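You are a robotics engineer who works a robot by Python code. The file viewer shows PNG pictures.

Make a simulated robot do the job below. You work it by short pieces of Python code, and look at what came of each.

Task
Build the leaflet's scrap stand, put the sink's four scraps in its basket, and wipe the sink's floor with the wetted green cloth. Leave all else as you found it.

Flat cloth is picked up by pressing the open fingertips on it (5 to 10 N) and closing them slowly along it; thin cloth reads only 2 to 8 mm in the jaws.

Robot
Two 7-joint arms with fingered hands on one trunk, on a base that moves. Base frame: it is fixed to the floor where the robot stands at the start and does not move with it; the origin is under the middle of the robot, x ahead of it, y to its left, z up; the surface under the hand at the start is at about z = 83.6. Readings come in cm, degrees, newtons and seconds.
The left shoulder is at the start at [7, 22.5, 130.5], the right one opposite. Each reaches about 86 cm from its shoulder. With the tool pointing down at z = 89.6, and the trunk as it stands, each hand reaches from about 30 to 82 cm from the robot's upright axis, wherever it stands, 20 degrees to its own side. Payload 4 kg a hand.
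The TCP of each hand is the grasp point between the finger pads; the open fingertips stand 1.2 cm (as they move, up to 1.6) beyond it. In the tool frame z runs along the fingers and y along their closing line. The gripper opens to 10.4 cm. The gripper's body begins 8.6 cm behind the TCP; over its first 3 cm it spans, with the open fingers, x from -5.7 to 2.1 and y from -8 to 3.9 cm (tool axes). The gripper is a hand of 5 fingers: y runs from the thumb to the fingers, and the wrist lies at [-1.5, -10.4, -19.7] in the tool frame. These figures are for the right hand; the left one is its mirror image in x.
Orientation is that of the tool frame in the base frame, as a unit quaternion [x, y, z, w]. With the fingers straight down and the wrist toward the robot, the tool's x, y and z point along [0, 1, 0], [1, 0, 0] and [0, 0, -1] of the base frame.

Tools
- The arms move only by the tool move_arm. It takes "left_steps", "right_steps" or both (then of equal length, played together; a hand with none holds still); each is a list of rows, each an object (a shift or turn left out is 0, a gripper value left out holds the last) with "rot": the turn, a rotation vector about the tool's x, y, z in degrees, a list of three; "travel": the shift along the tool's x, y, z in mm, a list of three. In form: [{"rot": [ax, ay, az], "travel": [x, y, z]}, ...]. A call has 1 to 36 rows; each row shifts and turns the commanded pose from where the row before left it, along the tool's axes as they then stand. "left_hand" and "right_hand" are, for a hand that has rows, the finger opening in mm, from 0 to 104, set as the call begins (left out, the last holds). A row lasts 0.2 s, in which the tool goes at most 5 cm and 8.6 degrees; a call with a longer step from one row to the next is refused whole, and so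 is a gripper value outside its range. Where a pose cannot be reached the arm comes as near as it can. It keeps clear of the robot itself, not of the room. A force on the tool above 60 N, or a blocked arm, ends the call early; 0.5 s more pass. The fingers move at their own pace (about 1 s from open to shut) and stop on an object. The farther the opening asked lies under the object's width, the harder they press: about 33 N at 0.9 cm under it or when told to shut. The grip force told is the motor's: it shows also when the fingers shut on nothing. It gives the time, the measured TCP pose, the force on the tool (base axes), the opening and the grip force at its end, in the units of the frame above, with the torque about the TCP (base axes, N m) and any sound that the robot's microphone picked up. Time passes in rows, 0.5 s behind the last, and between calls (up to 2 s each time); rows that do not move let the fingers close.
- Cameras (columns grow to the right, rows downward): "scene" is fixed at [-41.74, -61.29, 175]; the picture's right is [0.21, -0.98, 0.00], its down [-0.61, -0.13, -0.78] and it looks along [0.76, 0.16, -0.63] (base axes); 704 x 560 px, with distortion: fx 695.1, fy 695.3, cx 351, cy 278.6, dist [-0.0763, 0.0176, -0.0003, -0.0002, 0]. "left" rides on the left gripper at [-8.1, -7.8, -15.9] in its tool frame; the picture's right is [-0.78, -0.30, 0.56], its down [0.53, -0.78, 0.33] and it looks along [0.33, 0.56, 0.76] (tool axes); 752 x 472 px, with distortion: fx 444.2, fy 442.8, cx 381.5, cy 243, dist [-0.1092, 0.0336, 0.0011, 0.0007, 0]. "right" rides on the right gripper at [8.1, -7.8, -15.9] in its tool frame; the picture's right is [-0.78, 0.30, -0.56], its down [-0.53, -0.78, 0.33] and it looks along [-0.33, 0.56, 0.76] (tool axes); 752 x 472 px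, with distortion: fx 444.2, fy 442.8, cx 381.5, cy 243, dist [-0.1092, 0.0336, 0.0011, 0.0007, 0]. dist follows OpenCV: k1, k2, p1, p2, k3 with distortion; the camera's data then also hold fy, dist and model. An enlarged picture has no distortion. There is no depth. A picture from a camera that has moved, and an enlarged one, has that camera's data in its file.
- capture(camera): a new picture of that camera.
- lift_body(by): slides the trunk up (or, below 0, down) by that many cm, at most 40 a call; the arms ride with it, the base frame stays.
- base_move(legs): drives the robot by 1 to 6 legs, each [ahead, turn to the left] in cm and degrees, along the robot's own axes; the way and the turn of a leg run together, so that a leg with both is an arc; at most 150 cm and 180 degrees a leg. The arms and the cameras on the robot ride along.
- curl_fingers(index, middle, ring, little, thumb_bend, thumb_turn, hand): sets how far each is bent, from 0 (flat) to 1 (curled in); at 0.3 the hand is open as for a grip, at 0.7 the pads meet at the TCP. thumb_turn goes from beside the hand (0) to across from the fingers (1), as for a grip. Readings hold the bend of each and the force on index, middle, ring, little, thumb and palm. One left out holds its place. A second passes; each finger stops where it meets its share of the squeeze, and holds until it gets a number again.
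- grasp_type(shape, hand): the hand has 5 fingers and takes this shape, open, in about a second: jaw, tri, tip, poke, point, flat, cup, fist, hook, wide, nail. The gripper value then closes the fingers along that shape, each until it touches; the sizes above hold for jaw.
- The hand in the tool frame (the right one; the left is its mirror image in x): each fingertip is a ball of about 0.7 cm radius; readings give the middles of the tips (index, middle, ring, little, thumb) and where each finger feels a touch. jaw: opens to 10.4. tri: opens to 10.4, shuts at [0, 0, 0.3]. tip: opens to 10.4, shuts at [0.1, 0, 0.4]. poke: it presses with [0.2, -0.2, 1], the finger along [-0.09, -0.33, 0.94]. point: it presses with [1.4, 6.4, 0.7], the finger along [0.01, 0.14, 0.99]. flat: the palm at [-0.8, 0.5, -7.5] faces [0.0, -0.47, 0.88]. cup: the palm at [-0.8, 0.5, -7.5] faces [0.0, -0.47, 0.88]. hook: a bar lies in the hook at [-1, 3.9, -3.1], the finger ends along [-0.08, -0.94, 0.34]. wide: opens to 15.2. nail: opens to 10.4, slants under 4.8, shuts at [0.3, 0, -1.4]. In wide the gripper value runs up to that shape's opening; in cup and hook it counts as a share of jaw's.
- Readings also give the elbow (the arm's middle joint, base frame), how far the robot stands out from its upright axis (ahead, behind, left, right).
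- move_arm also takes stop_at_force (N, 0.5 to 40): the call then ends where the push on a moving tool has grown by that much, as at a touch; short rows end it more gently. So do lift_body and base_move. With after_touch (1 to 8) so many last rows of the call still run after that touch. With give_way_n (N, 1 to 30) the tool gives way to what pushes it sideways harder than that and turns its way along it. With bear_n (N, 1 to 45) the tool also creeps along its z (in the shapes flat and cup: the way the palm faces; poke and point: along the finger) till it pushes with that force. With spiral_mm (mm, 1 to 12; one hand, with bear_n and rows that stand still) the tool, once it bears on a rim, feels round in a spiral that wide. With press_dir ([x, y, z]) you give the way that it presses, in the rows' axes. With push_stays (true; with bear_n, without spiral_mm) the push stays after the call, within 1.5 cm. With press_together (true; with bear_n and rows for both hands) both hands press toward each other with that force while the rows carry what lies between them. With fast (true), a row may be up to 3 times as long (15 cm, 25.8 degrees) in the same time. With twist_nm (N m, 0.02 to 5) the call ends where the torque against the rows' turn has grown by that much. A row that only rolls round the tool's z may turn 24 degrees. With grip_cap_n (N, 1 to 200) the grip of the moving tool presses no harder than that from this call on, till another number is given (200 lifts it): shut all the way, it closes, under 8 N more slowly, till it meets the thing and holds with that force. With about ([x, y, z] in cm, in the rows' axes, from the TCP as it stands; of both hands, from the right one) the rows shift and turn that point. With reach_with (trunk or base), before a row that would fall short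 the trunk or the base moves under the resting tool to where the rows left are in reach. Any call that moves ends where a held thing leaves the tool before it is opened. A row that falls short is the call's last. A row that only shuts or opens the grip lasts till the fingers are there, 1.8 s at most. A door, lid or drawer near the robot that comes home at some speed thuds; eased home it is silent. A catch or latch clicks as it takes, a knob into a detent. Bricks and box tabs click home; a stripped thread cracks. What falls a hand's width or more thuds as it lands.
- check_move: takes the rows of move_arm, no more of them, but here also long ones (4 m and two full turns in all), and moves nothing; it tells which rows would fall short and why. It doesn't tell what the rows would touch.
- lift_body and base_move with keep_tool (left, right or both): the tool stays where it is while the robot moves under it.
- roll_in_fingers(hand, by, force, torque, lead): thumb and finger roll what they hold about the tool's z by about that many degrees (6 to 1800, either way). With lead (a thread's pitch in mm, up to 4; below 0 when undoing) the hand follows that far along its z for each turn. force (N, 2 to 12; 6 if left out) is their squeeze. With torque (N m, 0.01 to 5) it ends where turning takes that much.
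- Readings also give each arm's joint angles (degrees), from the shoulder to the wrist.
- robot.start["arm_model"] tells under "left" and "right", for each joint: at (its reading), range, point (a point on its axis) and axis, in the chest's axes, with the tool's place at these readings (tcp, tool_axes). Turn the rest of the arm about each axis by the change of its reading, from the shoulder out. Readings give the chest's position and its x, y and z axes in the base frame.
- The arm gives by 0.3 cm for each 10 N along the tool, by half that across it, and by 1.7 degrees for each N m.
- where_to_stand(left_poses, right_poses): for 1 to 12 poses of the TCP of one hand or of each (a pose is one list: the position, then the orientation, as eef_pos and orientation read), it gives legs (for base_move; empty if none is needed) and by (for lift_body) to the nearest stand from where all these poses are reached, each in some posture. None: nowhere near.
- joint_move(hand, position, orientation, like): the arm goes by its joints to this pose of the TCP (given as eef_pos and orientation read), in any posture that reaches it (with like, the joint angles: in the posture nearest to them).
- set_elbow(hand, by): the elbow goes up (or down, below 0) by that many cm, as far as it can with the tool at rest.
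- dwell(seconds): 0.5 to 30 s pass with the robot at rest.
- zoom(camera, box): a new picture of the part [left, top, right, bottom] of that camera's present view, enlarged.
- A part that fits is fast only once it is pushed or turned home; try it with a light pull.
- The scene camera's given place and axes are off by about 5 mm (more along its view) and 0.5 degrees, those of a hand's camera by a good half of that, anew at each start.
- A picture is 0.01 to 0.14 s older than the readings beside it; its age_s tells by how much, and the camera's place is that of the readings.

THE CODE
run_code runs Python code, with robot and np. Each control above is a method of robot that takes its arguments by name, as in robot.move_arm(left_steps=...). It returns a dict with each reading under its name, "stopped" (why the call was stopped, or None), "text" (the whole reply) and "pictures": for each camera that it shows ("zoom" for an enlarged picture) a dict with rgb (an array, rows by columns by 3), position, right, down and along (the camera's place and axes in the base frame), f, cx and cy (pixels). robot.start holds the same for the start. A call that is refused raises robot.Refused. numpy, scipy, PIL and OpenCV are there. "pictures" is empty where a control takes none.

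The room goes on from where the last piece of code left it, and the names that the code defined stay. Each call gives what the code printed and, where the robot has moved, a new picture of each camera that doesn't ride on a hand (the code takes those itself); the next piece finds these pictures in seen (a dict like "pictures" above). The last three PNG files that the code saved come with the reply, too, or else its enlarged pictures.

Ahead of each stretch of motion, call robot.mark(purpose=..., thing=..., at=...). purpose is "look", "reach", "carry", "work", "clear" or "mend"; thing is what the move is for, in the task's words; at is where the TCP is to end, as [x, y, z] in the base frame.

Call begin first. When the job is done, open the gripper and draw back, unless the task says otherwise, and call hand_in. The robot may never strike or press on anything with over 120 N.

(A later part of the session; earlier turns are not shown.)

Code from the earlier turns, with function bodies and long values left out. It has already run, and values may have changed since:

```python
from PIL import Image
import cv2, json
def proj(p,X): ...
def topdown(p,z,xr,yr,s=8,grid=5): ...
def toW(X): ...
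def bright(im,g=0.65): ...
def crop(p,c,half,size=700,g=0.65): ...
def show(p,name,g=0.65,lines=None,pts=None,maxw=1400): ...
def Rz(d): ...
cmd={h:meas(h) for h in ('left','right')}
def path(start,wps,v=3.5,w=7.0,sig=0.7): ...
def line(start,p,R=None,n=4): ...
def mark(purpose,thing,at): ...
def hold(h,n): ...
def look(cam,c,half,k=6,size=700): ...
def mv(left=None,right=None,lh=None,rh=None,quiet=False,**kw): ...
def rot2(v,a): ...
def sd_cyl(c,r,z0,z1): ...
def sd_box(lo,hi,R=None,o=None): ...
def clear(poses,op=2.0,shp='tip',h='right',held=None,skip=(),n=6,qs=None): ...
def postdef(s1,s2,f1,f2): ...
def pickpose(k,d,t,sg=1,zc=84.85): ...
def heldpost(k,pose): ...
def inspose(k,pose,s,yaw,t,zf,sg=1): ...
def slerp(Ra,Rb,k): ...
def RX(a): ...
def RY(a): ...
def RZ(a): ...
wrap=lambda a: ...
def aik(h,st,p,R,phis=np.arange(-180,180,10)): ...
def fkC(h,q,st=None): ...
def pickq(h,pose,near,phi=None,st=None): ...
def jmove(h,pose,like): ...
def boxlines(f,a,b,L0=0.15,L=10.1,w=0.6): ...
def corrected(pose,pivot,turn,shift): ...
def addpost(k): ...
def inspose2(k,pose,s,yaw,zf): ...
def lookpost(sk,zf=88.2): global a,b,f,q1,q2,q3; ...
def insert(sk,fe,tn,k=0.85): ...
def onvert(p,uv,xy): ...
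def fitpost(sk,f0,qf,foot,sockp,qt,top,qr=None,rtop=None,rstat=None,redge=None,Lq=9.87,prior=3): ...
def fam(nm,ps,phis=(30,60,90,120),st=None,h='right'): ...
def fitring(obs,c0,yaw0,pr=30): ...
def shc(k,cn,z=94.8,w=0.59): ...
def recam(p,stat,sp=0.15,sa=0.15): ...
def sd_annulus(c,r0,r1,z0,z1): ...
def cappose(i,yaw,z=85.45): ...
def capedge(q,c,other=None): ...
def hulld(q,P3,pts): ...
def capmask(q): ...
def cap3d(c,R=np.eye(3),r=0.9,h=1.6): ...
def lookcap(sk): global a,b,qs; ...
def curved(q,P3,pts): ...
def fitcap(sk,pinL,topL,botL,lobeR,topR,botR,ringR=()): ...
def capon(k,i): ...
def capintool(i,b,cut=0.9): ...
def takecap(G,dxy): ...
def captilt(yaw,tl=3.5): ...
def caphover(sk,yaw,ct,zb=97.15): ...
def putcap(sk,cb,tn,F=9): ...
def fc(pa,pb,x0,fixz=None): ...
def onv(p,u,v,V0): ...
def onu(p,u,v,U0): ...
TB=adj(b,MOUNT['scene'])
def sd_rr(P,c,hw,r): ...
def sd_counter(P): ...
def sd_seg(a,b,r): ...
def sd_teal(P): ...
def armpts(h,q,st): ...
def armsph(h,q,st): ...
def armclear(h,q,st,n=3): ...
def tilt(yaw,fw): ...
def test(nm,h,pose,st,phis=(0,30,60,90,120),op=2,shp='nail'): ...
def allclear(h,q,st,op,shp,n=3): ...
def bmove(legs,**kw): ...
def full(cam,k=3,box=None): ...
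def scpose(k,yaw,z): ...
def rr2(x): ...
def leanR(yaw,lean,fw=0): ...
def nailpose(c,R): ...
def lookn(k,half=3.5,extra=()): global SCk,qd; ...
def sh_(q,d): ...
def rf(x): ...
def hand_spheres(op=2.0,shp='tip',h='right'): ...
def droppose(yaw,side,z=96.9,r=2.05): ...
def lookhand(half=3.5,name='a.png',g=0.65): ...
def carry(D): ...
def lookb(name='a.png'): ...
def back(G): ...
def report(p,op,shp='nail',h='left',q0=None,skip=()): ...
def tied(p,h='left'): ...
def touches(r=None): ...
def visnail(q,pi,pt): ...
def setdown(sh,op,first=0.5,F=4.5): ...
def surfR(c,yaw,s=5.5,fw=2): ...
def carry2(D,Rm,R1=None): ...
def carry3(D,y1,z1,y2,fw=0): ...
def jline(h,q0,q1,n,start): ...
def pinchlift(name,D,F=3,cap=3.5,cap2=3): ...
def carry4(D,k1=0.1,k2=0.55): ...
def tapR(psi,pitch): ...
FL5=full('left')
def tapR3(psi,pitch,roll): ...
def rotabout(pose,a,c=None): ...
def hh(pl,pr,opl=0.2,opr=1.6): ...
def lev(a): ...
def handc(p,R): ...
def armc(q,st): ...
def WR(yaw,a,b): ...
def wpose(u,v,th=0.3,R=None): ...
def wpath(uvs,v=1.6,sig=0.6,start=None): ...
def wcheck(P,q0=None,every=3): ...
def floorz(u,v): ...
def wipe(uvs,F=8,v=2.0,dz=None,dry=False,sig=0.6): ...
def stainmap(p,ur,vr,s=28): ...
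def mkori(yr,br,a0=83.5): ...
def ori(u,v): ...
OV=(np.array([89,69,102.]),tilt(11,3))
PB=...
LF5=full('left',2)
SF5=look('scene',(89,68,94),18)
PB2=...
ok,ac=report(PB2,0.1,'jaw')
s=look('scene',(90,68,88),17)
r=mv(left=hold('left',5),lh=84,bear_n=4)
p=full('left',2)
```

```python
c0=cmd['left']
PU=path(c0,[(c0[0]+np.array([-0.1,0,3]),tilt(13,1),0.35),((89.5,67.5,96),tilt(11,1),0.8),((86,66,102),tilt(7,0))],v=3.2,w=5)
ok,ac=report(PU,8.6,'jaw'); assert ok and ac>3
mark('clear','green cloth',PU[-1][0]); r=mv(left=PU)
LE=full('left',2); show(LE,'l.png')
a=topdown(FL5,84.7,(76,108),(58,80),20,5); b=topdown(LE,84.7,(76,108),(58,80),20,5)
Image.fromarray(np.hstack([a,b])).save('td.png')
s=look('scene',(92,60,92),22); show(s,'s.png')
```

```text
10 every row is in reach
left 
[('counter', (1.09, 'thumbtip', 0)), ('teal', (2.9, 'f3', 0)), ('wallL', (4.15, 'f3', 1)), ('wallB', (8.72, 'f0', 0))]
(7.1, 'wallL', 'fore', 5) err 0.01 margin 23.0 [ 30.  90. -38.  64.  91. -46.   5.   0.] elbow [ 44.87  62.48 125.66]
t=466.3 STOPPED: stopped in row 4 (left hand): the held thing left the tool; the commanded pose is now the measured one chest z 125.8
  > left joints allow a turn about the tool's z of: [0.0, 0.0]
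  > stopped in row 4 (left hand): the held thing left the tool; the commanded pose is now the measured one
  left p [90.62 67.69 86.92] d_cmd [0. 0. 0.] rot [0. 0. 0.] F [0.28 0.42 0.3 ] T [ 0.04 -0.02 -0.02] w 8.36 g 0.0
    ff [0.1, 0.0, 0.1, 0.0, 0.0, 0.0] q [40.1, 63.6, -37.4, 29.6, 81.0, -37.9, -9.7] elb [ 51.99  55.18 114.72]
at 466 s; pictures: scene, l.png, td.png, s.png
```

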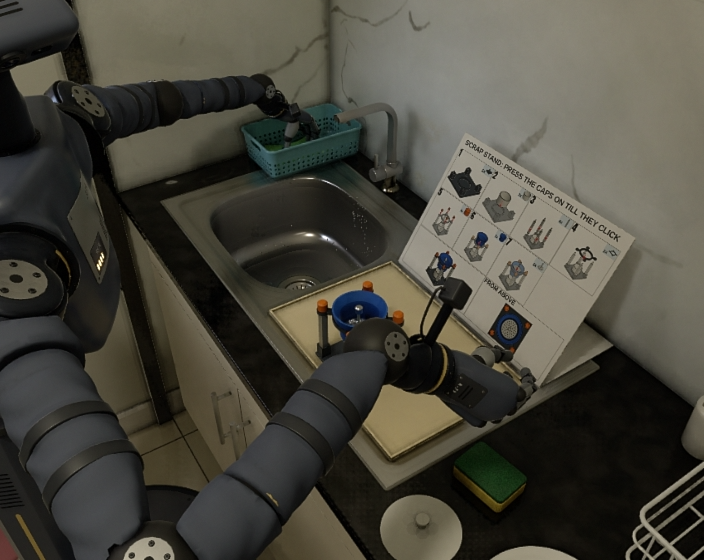

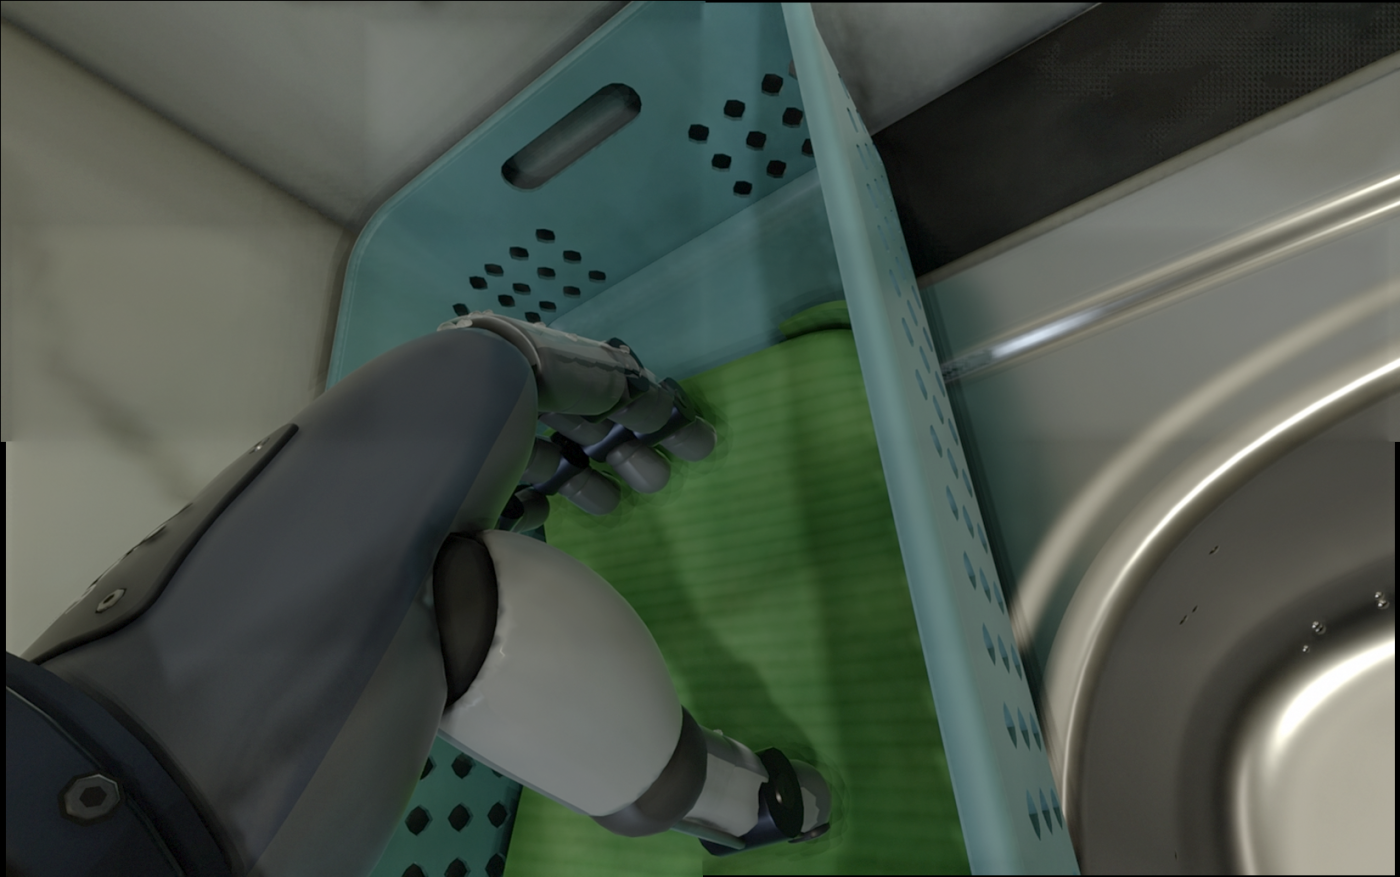

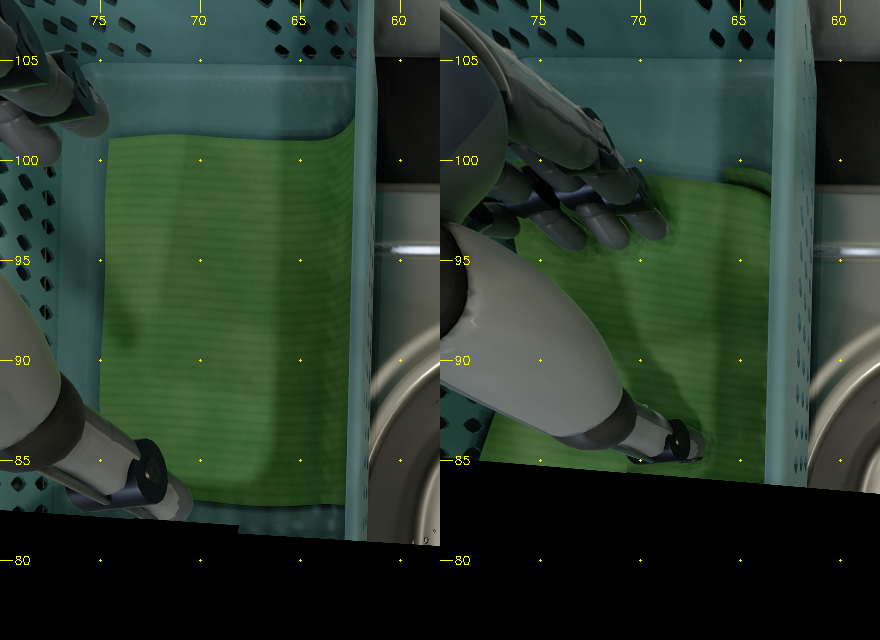

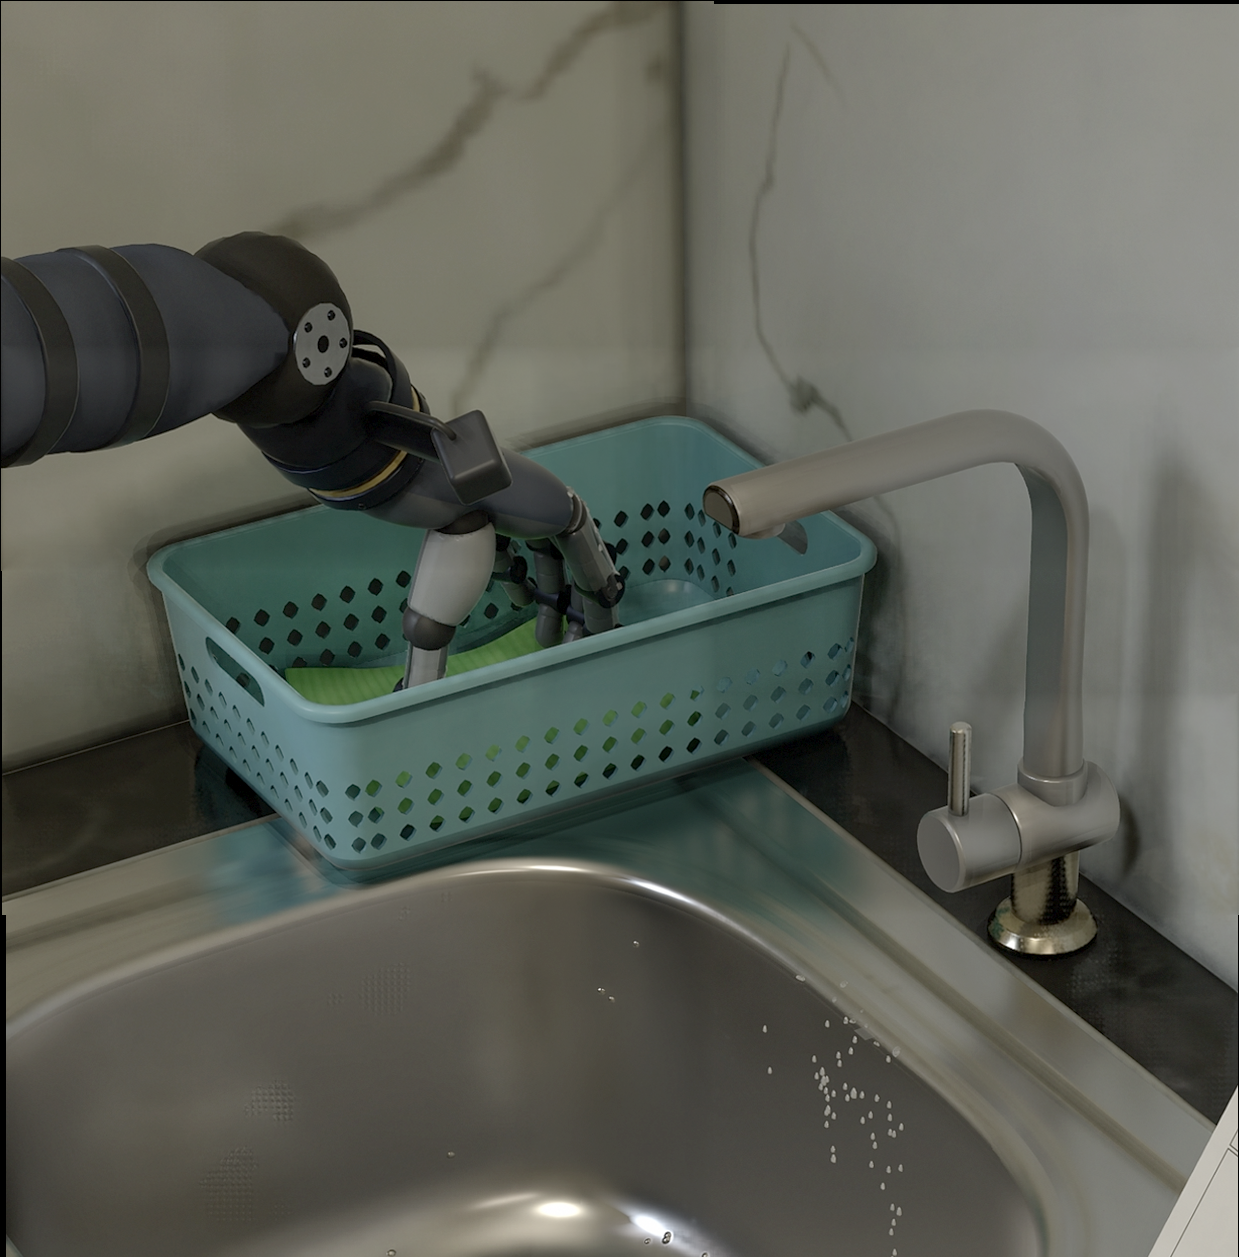

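```python
c0=cmd['left']
PU=path(c0,[((89.5,67.5,96),tilt(11,1),0.8),((86,66,102),tilt(7,0))],v=3.2,w=5)
ok,ac=report(PU,8.6,'jaw'); assert ok and ac>3
mark('clear','green cloth',PU[-1][0]); r=mv(left=PU)
LE=full('left',2); show(LE,'l.png')
a=topdown(FL5,84.7,(76,108),(58,80),20,5); b=topdown(LE,84.7,(76,108),(58,80),20,5)
Image.fromarray(np.hstack([a,b])).save('td.png')
```

```text
9 every row is in reach
left 
[('counter', (2.22, 'thumbtip', 0)), ('teal', (3.11, 'f3', 0)), ('wallL', (4.24, 'f3', 0)), ('wallB', (8.62, 'f0', 0))]
(7.1, 'wallL', 'fore', 3) err 0.0 margin 30.0 [ 28.  91. -38.  65.  92. -45.   6.   0.] elbow [ 44.91  62.81 126.2 ]
t=468.6  chest z 125.8
  > left joints allow a turn about the tool's z of: [40.0, -110.0]
  left p [ 85.88  65.91 102.14] d_cmd [-0.12 -0.09  0.14] rot [-0.04 -0.11  0.1 ] F [ 0.78 -0.35 -0.2 ] T [0.01 0.01 0.  ] w 8.36 g 0.0
    ff [0.0, 0.0, 0.1, 0.0, 0.0, 0.0] q [27.9, 90.8, -36.7, 65.1, 90.6, -45.3, 6.3] elb [ 44.5   62.57 125.9 ]
at 469 s; pictures: scene, l.png, td.png
```

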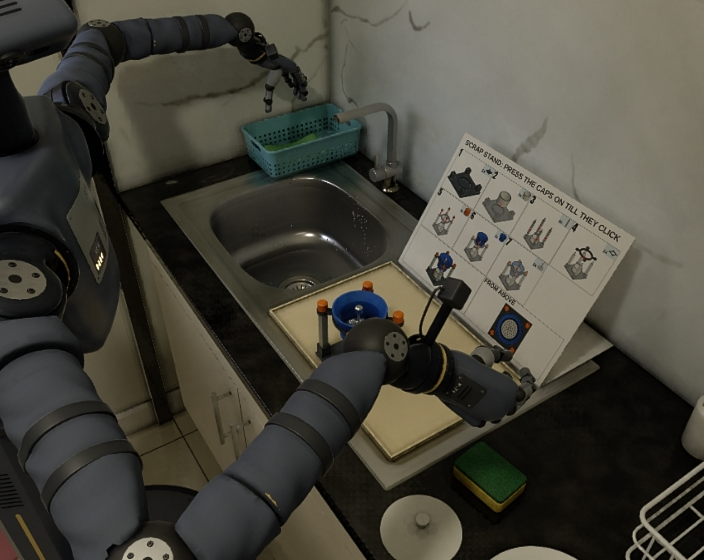

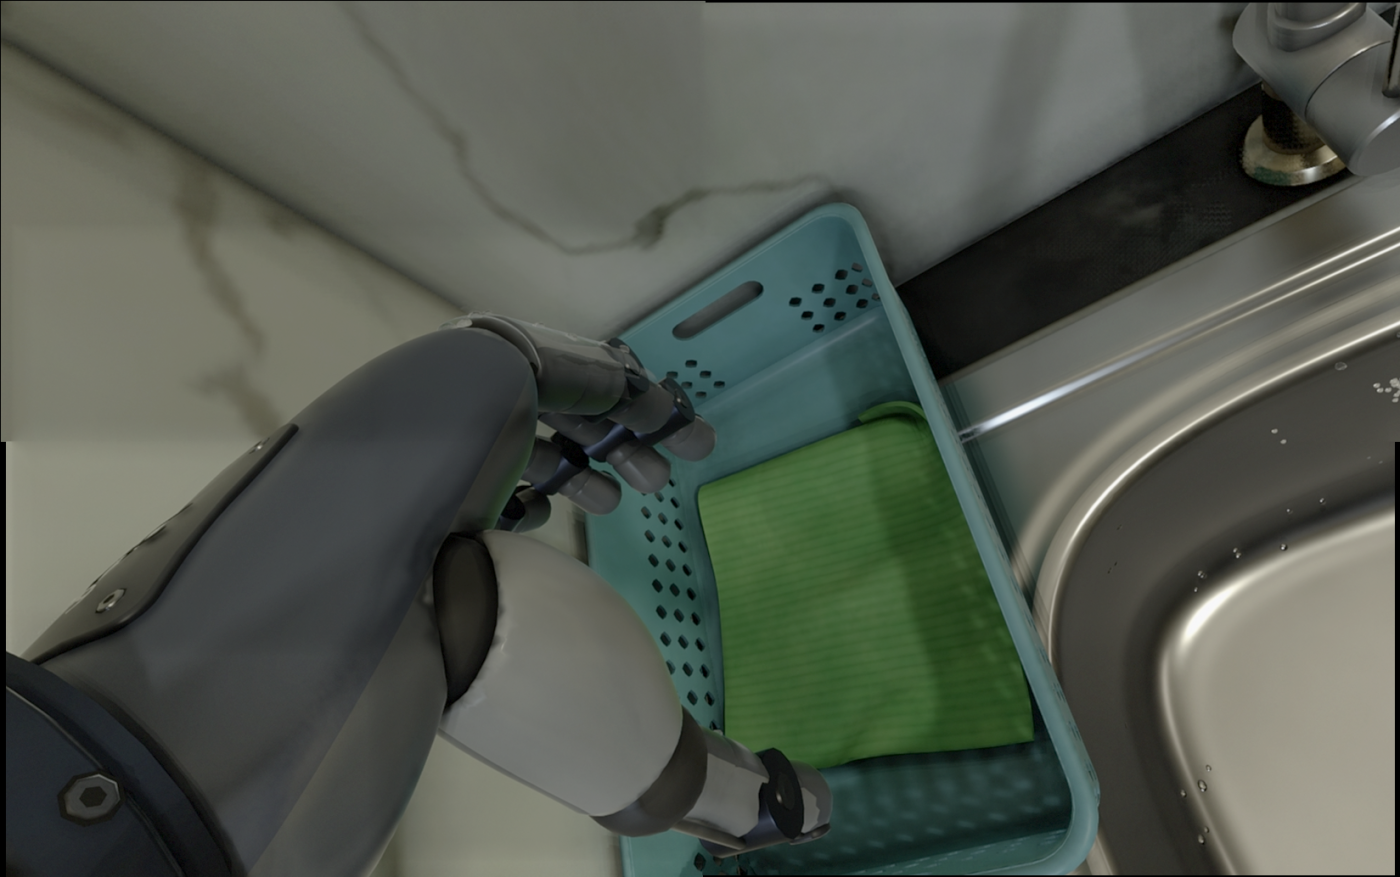

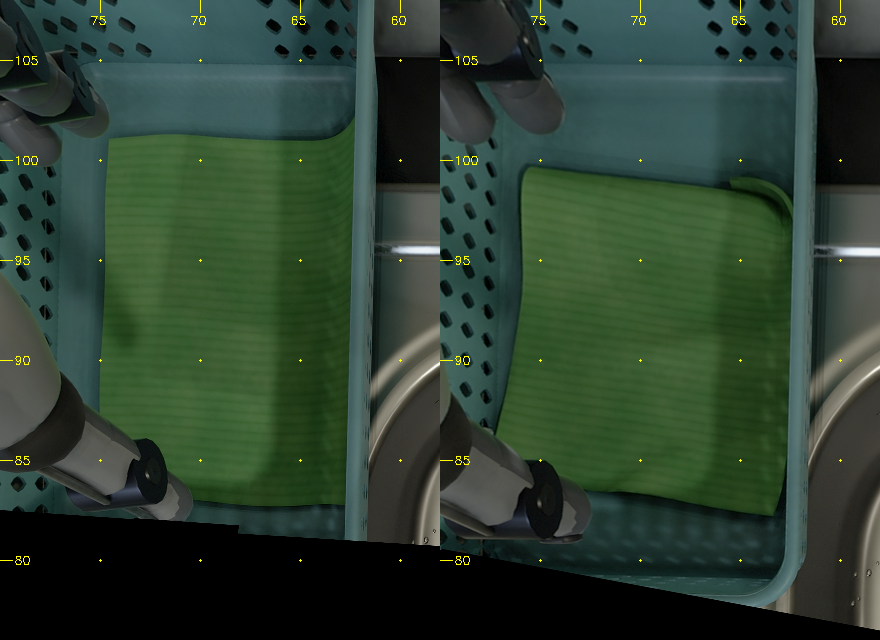

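```python
PL=path(cmd['left'],[((70,50,105),tilt(0,8))],v=3.0,w=5)
PR=path(cmd['right'],[((53,-41,110),Rz(-15)@cmd['right'][1])],v=2.0,w=4)
a=report(PL,8.6,'jaw'); b=report(PR,8,'tip','right')
```

```text
10 every row is in reach
left 
[('wallL', (6.53, 'palm', 0)), ('teal', (8.85, 'thumbtip', 0)), ('spout', (10.62, 'f0', 7)), ('wallB', (13.48, 'f0', 0))]
(7.5, 'wallL', 'upper', 2) err 0.02 margin 18.0 [ 38. 123. -65. 126.  48. -27.  71.   0.] elbow [ 32.97  62.99 139.2 ]
10 every row is in reach
right 
[('rack', (14.04, 'f0tip', 2)), ('lid', (18.23, 'f3', 8)), ('sponge', (19.23, 'f3', 2)), ('counter', (22.23, 'f3', 9))]
(29.3, 'lid', 'fore', 0) err 0.01 margin 10.0 [ 58.  83. -66. 124.  29. -56. 162.   0.] elbow [  4.99 -40.55 123.22]
at 469 s; pictures: scene
```

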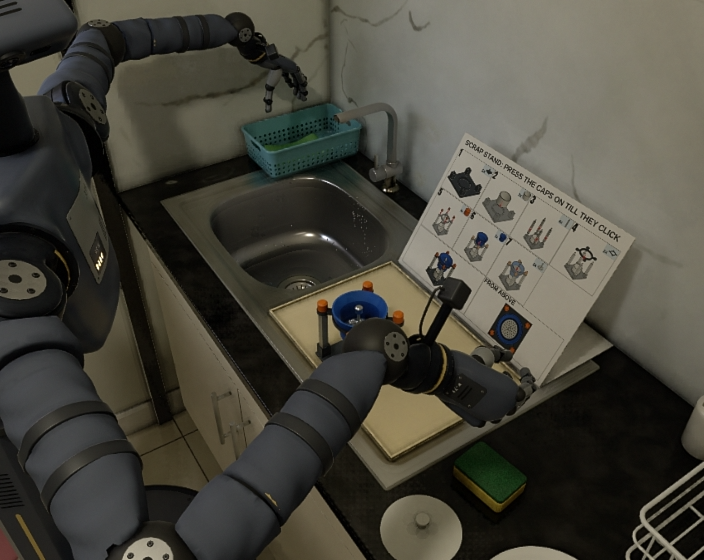

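```python
PL=path(cmd['left'],[((71.5,52,102),tilt(0,6))],v=2.6,w=5)
PR=path(cmd['right'],[((54,-40,110),Rz(-12)@cmd['right'][1])],v=1.8,w=4)
a=report(PL,8.6,'jaw'); b=report(PR,8,'tip','right'); assert a[0] and b[0] and a[1]>5
mark('clear','both hands',PL[-1][0]); r=mv(left=PL,right=PR,rh=80)
LE2=full('left',2); show(LE2,'l.png')
SE=look('scene',(63,-1,91),12); show(SE,'s.png')
SE2=look('scene',(84,50,85),27,k=5); show(SE2,'s2.png')
```

```text
11 every row is in reach
left 
[('wallL', (6.45, 'palm', 0)), ('teal', (8.6, 'thumbtip', 2)), ('spout', (11.01, 'f0', 8)), ('wallB', (13.4, 'f0', 0))]
(7.5, 'wallL', 'upper', 2) err 0.02 margin 25.0 [ 35. 118. -66. 119.  49. -24.  68.   0.] elbow [ 35.19  63.28 137.84]
10 every row is in reach
right 
[('rack', (14.05, 'f0tip', 2)), ('lid', (18.11, 'f3', 9)), ('sponge', (19.2, 'f3', 2)), ('counter', (22.23, 'f3', 9))]
(29.3, 'lid', 'fore', 0) err 0.01 margin 12.0 [ 58.  81. -66. 123.  30. -54. 160.   0.] elbow [  5.61 -40.67 122.89]
t=471.1  chest z 126.0
  > left joints allow a turn about the tool's z of: [360.0, -110.0]
  > right joints allow a turn about the tool's z of: [60.0, -60.0]
  left p [ 71.4   52.05 102.1 ] d_cmd [-0.1   0.05  0.1 ] rot [0.26 0.06 0.13] F [-0.28  0.28 -0.5 ] T [-0.01  0.01  0.01] w 8.36 g 0.0
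    ff [0.0, 0.1, 0.1, 0.0, 0.0, 0.1] q [37.3, 117.9, -67.5, 119.8, 49.8, -25.2, 65.9] elb [ 34.68  63.62 137.4 ]
  right p [ 53.9  -39.89 110.09] d_cmd [-0.1   0.11  0.09] rot [-0.11 -0.2   0.29] F [ 0.85 -0.28 -0.3 ] T [-0.01  0.04 -0.02] w 8.12 g 0.1
    ff [0.0, 0.0, 0.1, 0.0, 0.0, 0.2] q [56.2, 81.9, -64.6, 123.7, 29.5, -53.8, 160.1] elb [  5.44 -40.93 123.24]
at 471 s; pictures: scene, l.png, s.png, s2.png
```

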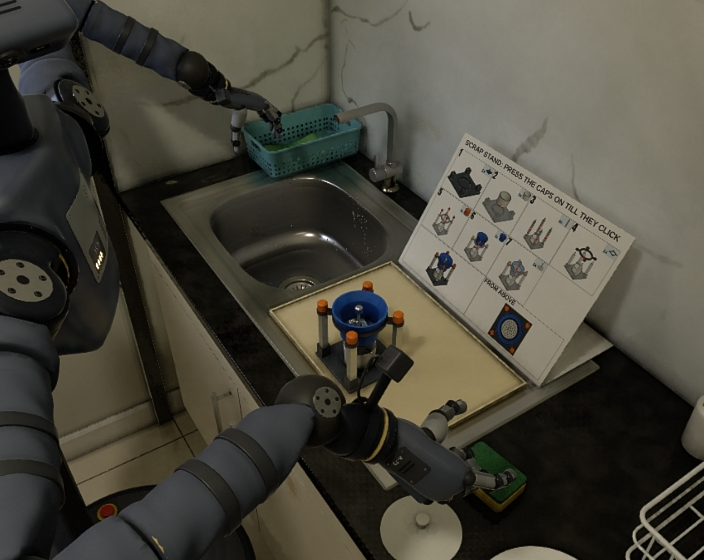

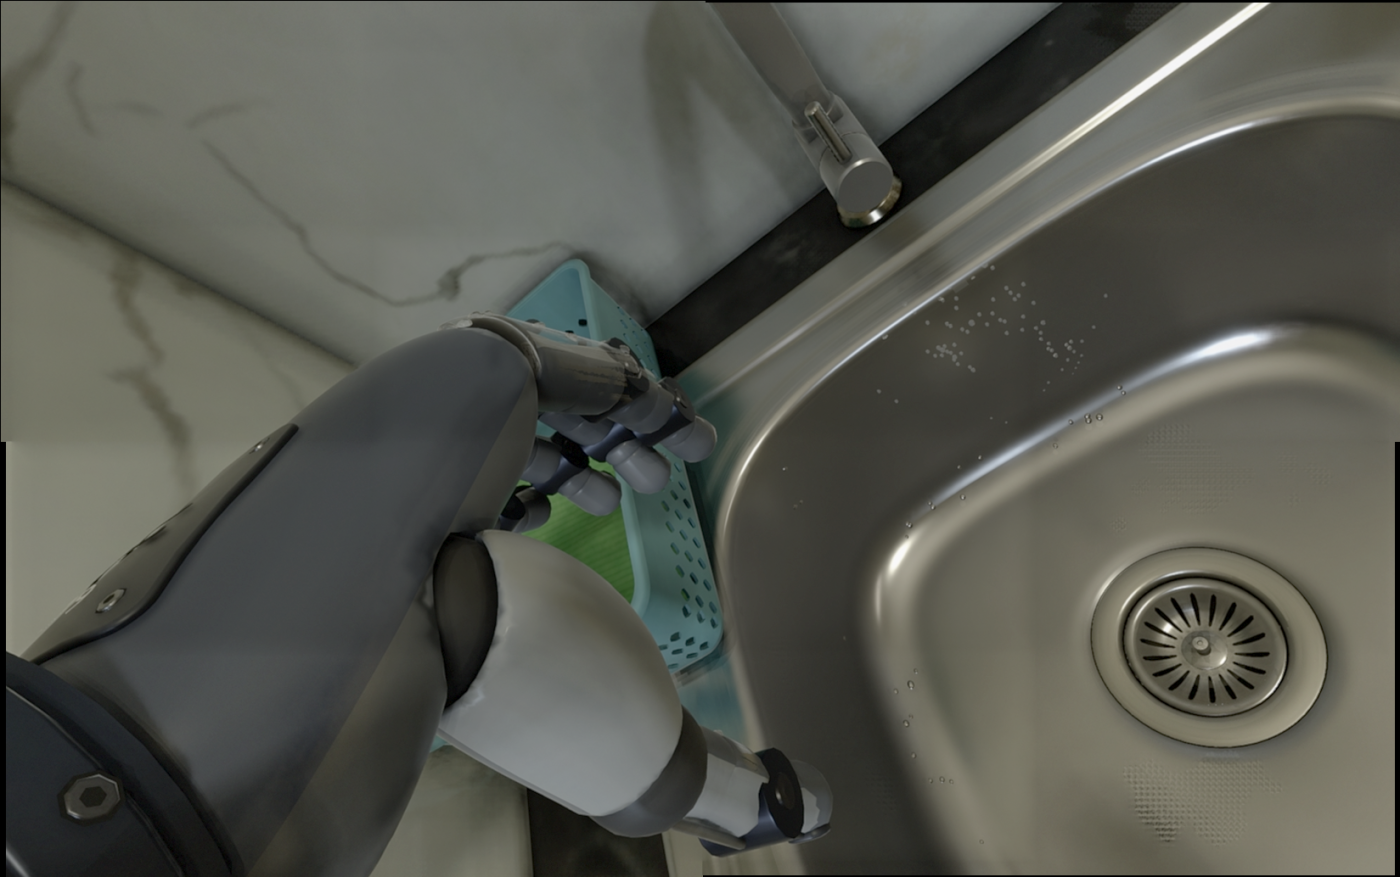

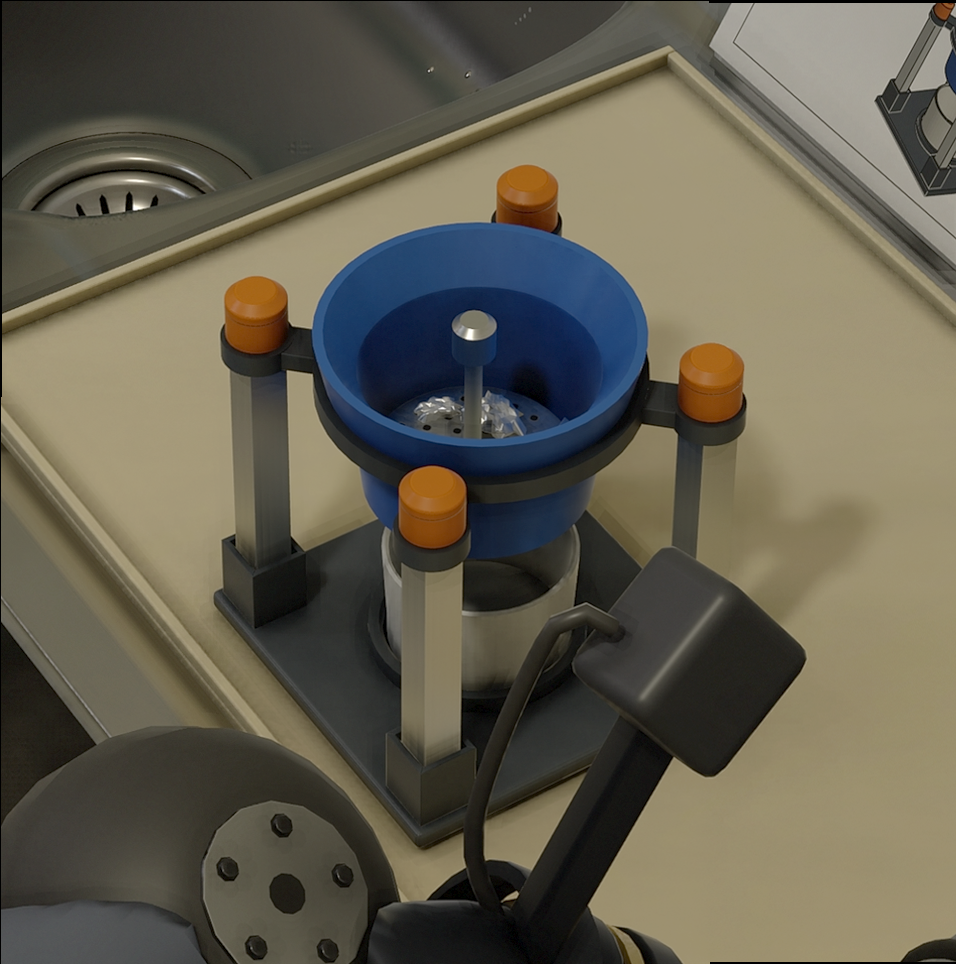

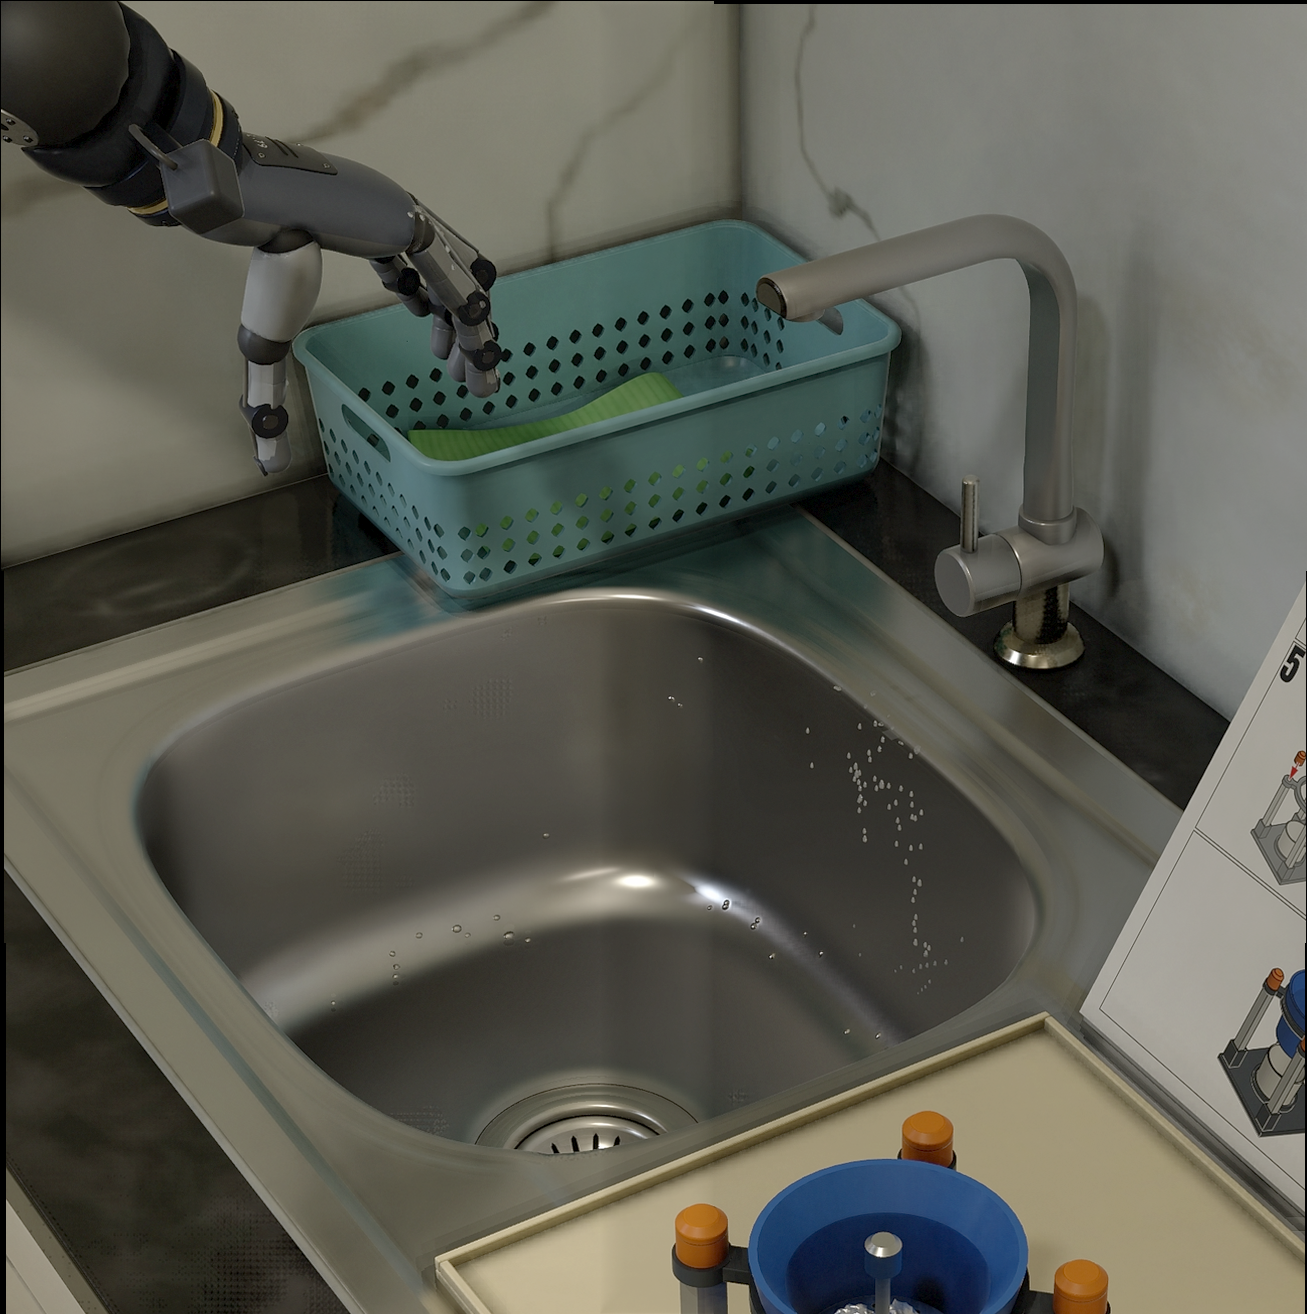

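```python
a=robot.start['pictures']['scene']['rgb']; b=robot.capture(camera='scene')['pictures']['scene']['rgb']
Image.fromarray(np.hstack([bright(a,0.7),bright(b,0.7)])).save('cmp.png')
def side(p,c,h,n=420):
    return show(crop(p,c,h),None) if False else None
def patch(p,c,h,n=450):
    uv=proj(p,np.array([c]))[0]; d=np.linalg.norm(np.array(c)-p['position']); r_=h/d*p['f']
    M=np.array([[n/(2*r_),0,n/2-uv[0]*n/(2*r_)],[0,n/(2*r_),n/2-uv[1]*n/(2*r_)]]); return bright(cv2.warpAffine(p['rgb'],M,(n,n),flags=cv2.INTER_CUBIC),0.65)
SL=look('scene',(94,43,97),13)
Image.fromarray(np.hstack([patch(TB,(97.3,43.5,92),4),patch(SL,(97.3,43.5,92),4),patch(TB,(87,43,106),4),patch(SL,(87,43,106),4)])).save('lev.png')
Image.fromarray(stainmap(LE2,(60,90),(26,60),20)).save('td.png')
```

```text
at 471 s; pictures: cmp.png, lev.png, td.png
```

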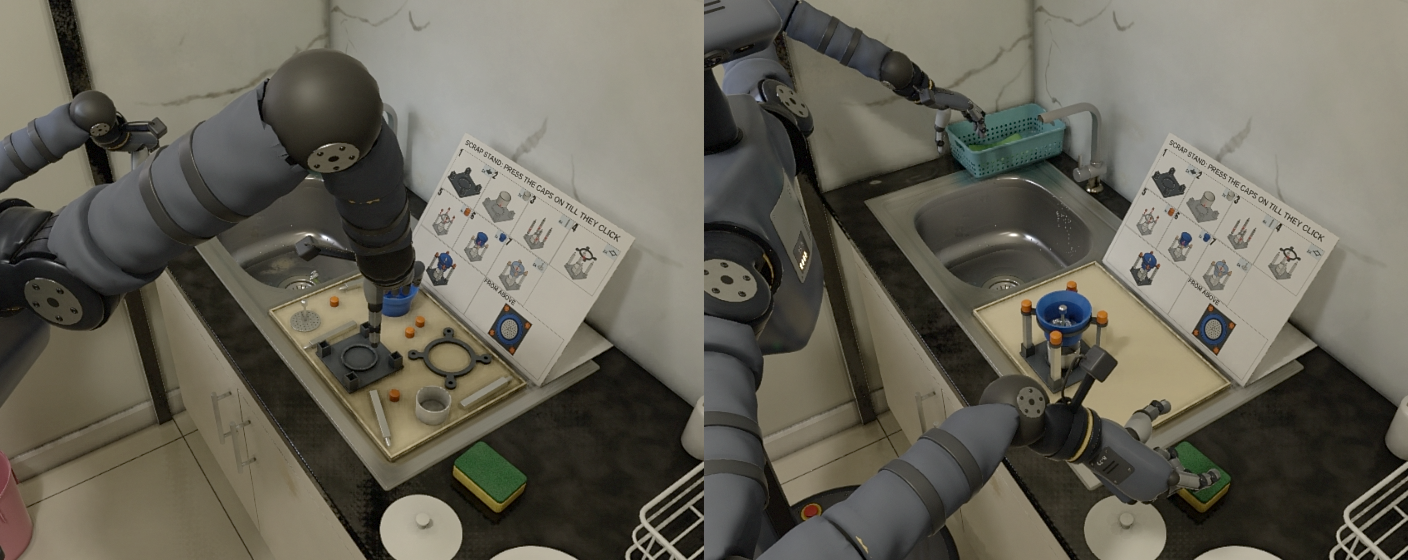

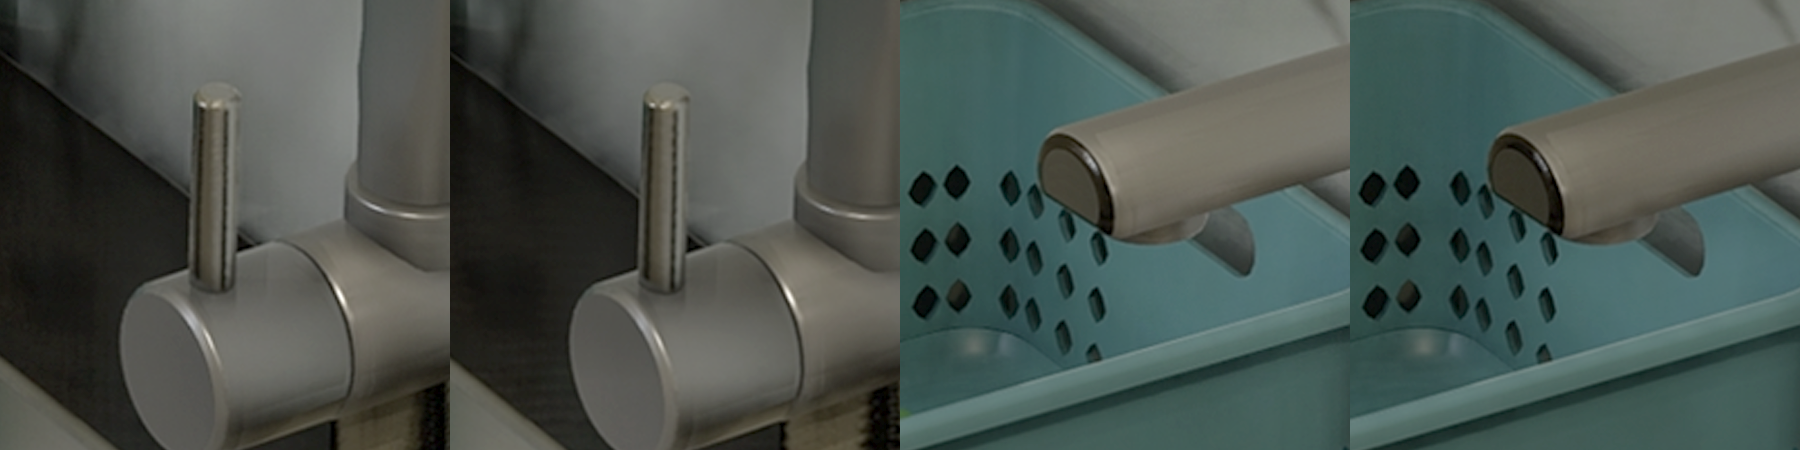

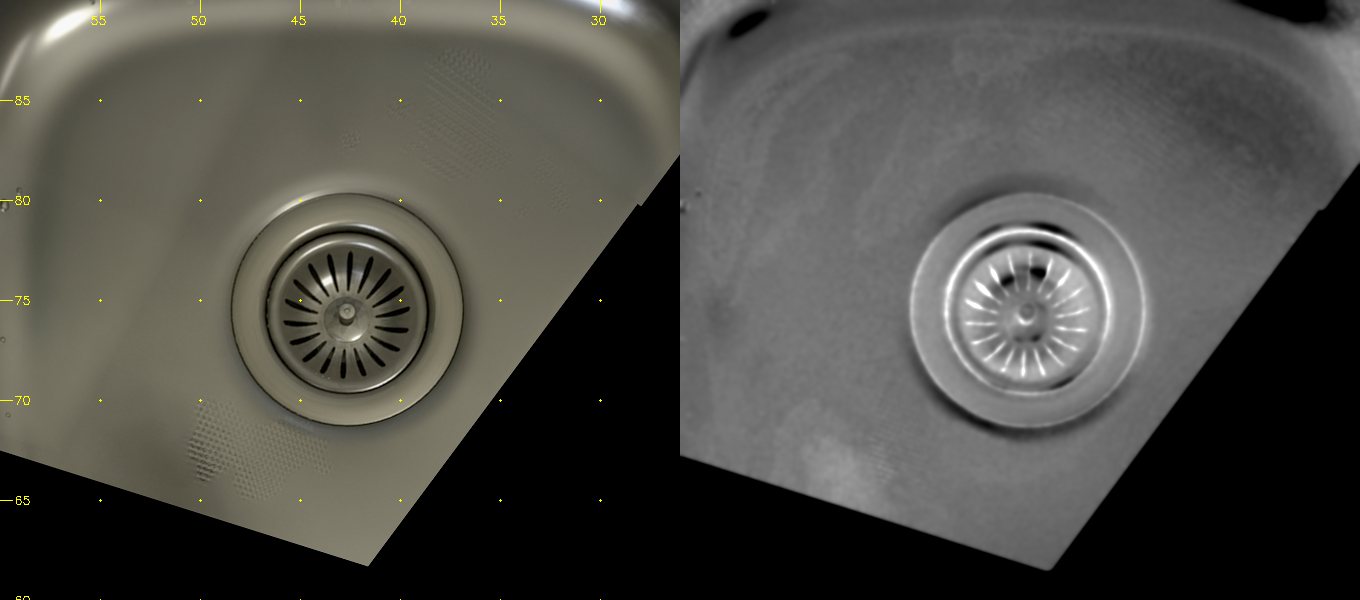

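Request:
hand_in()

```text
Handed in.
```

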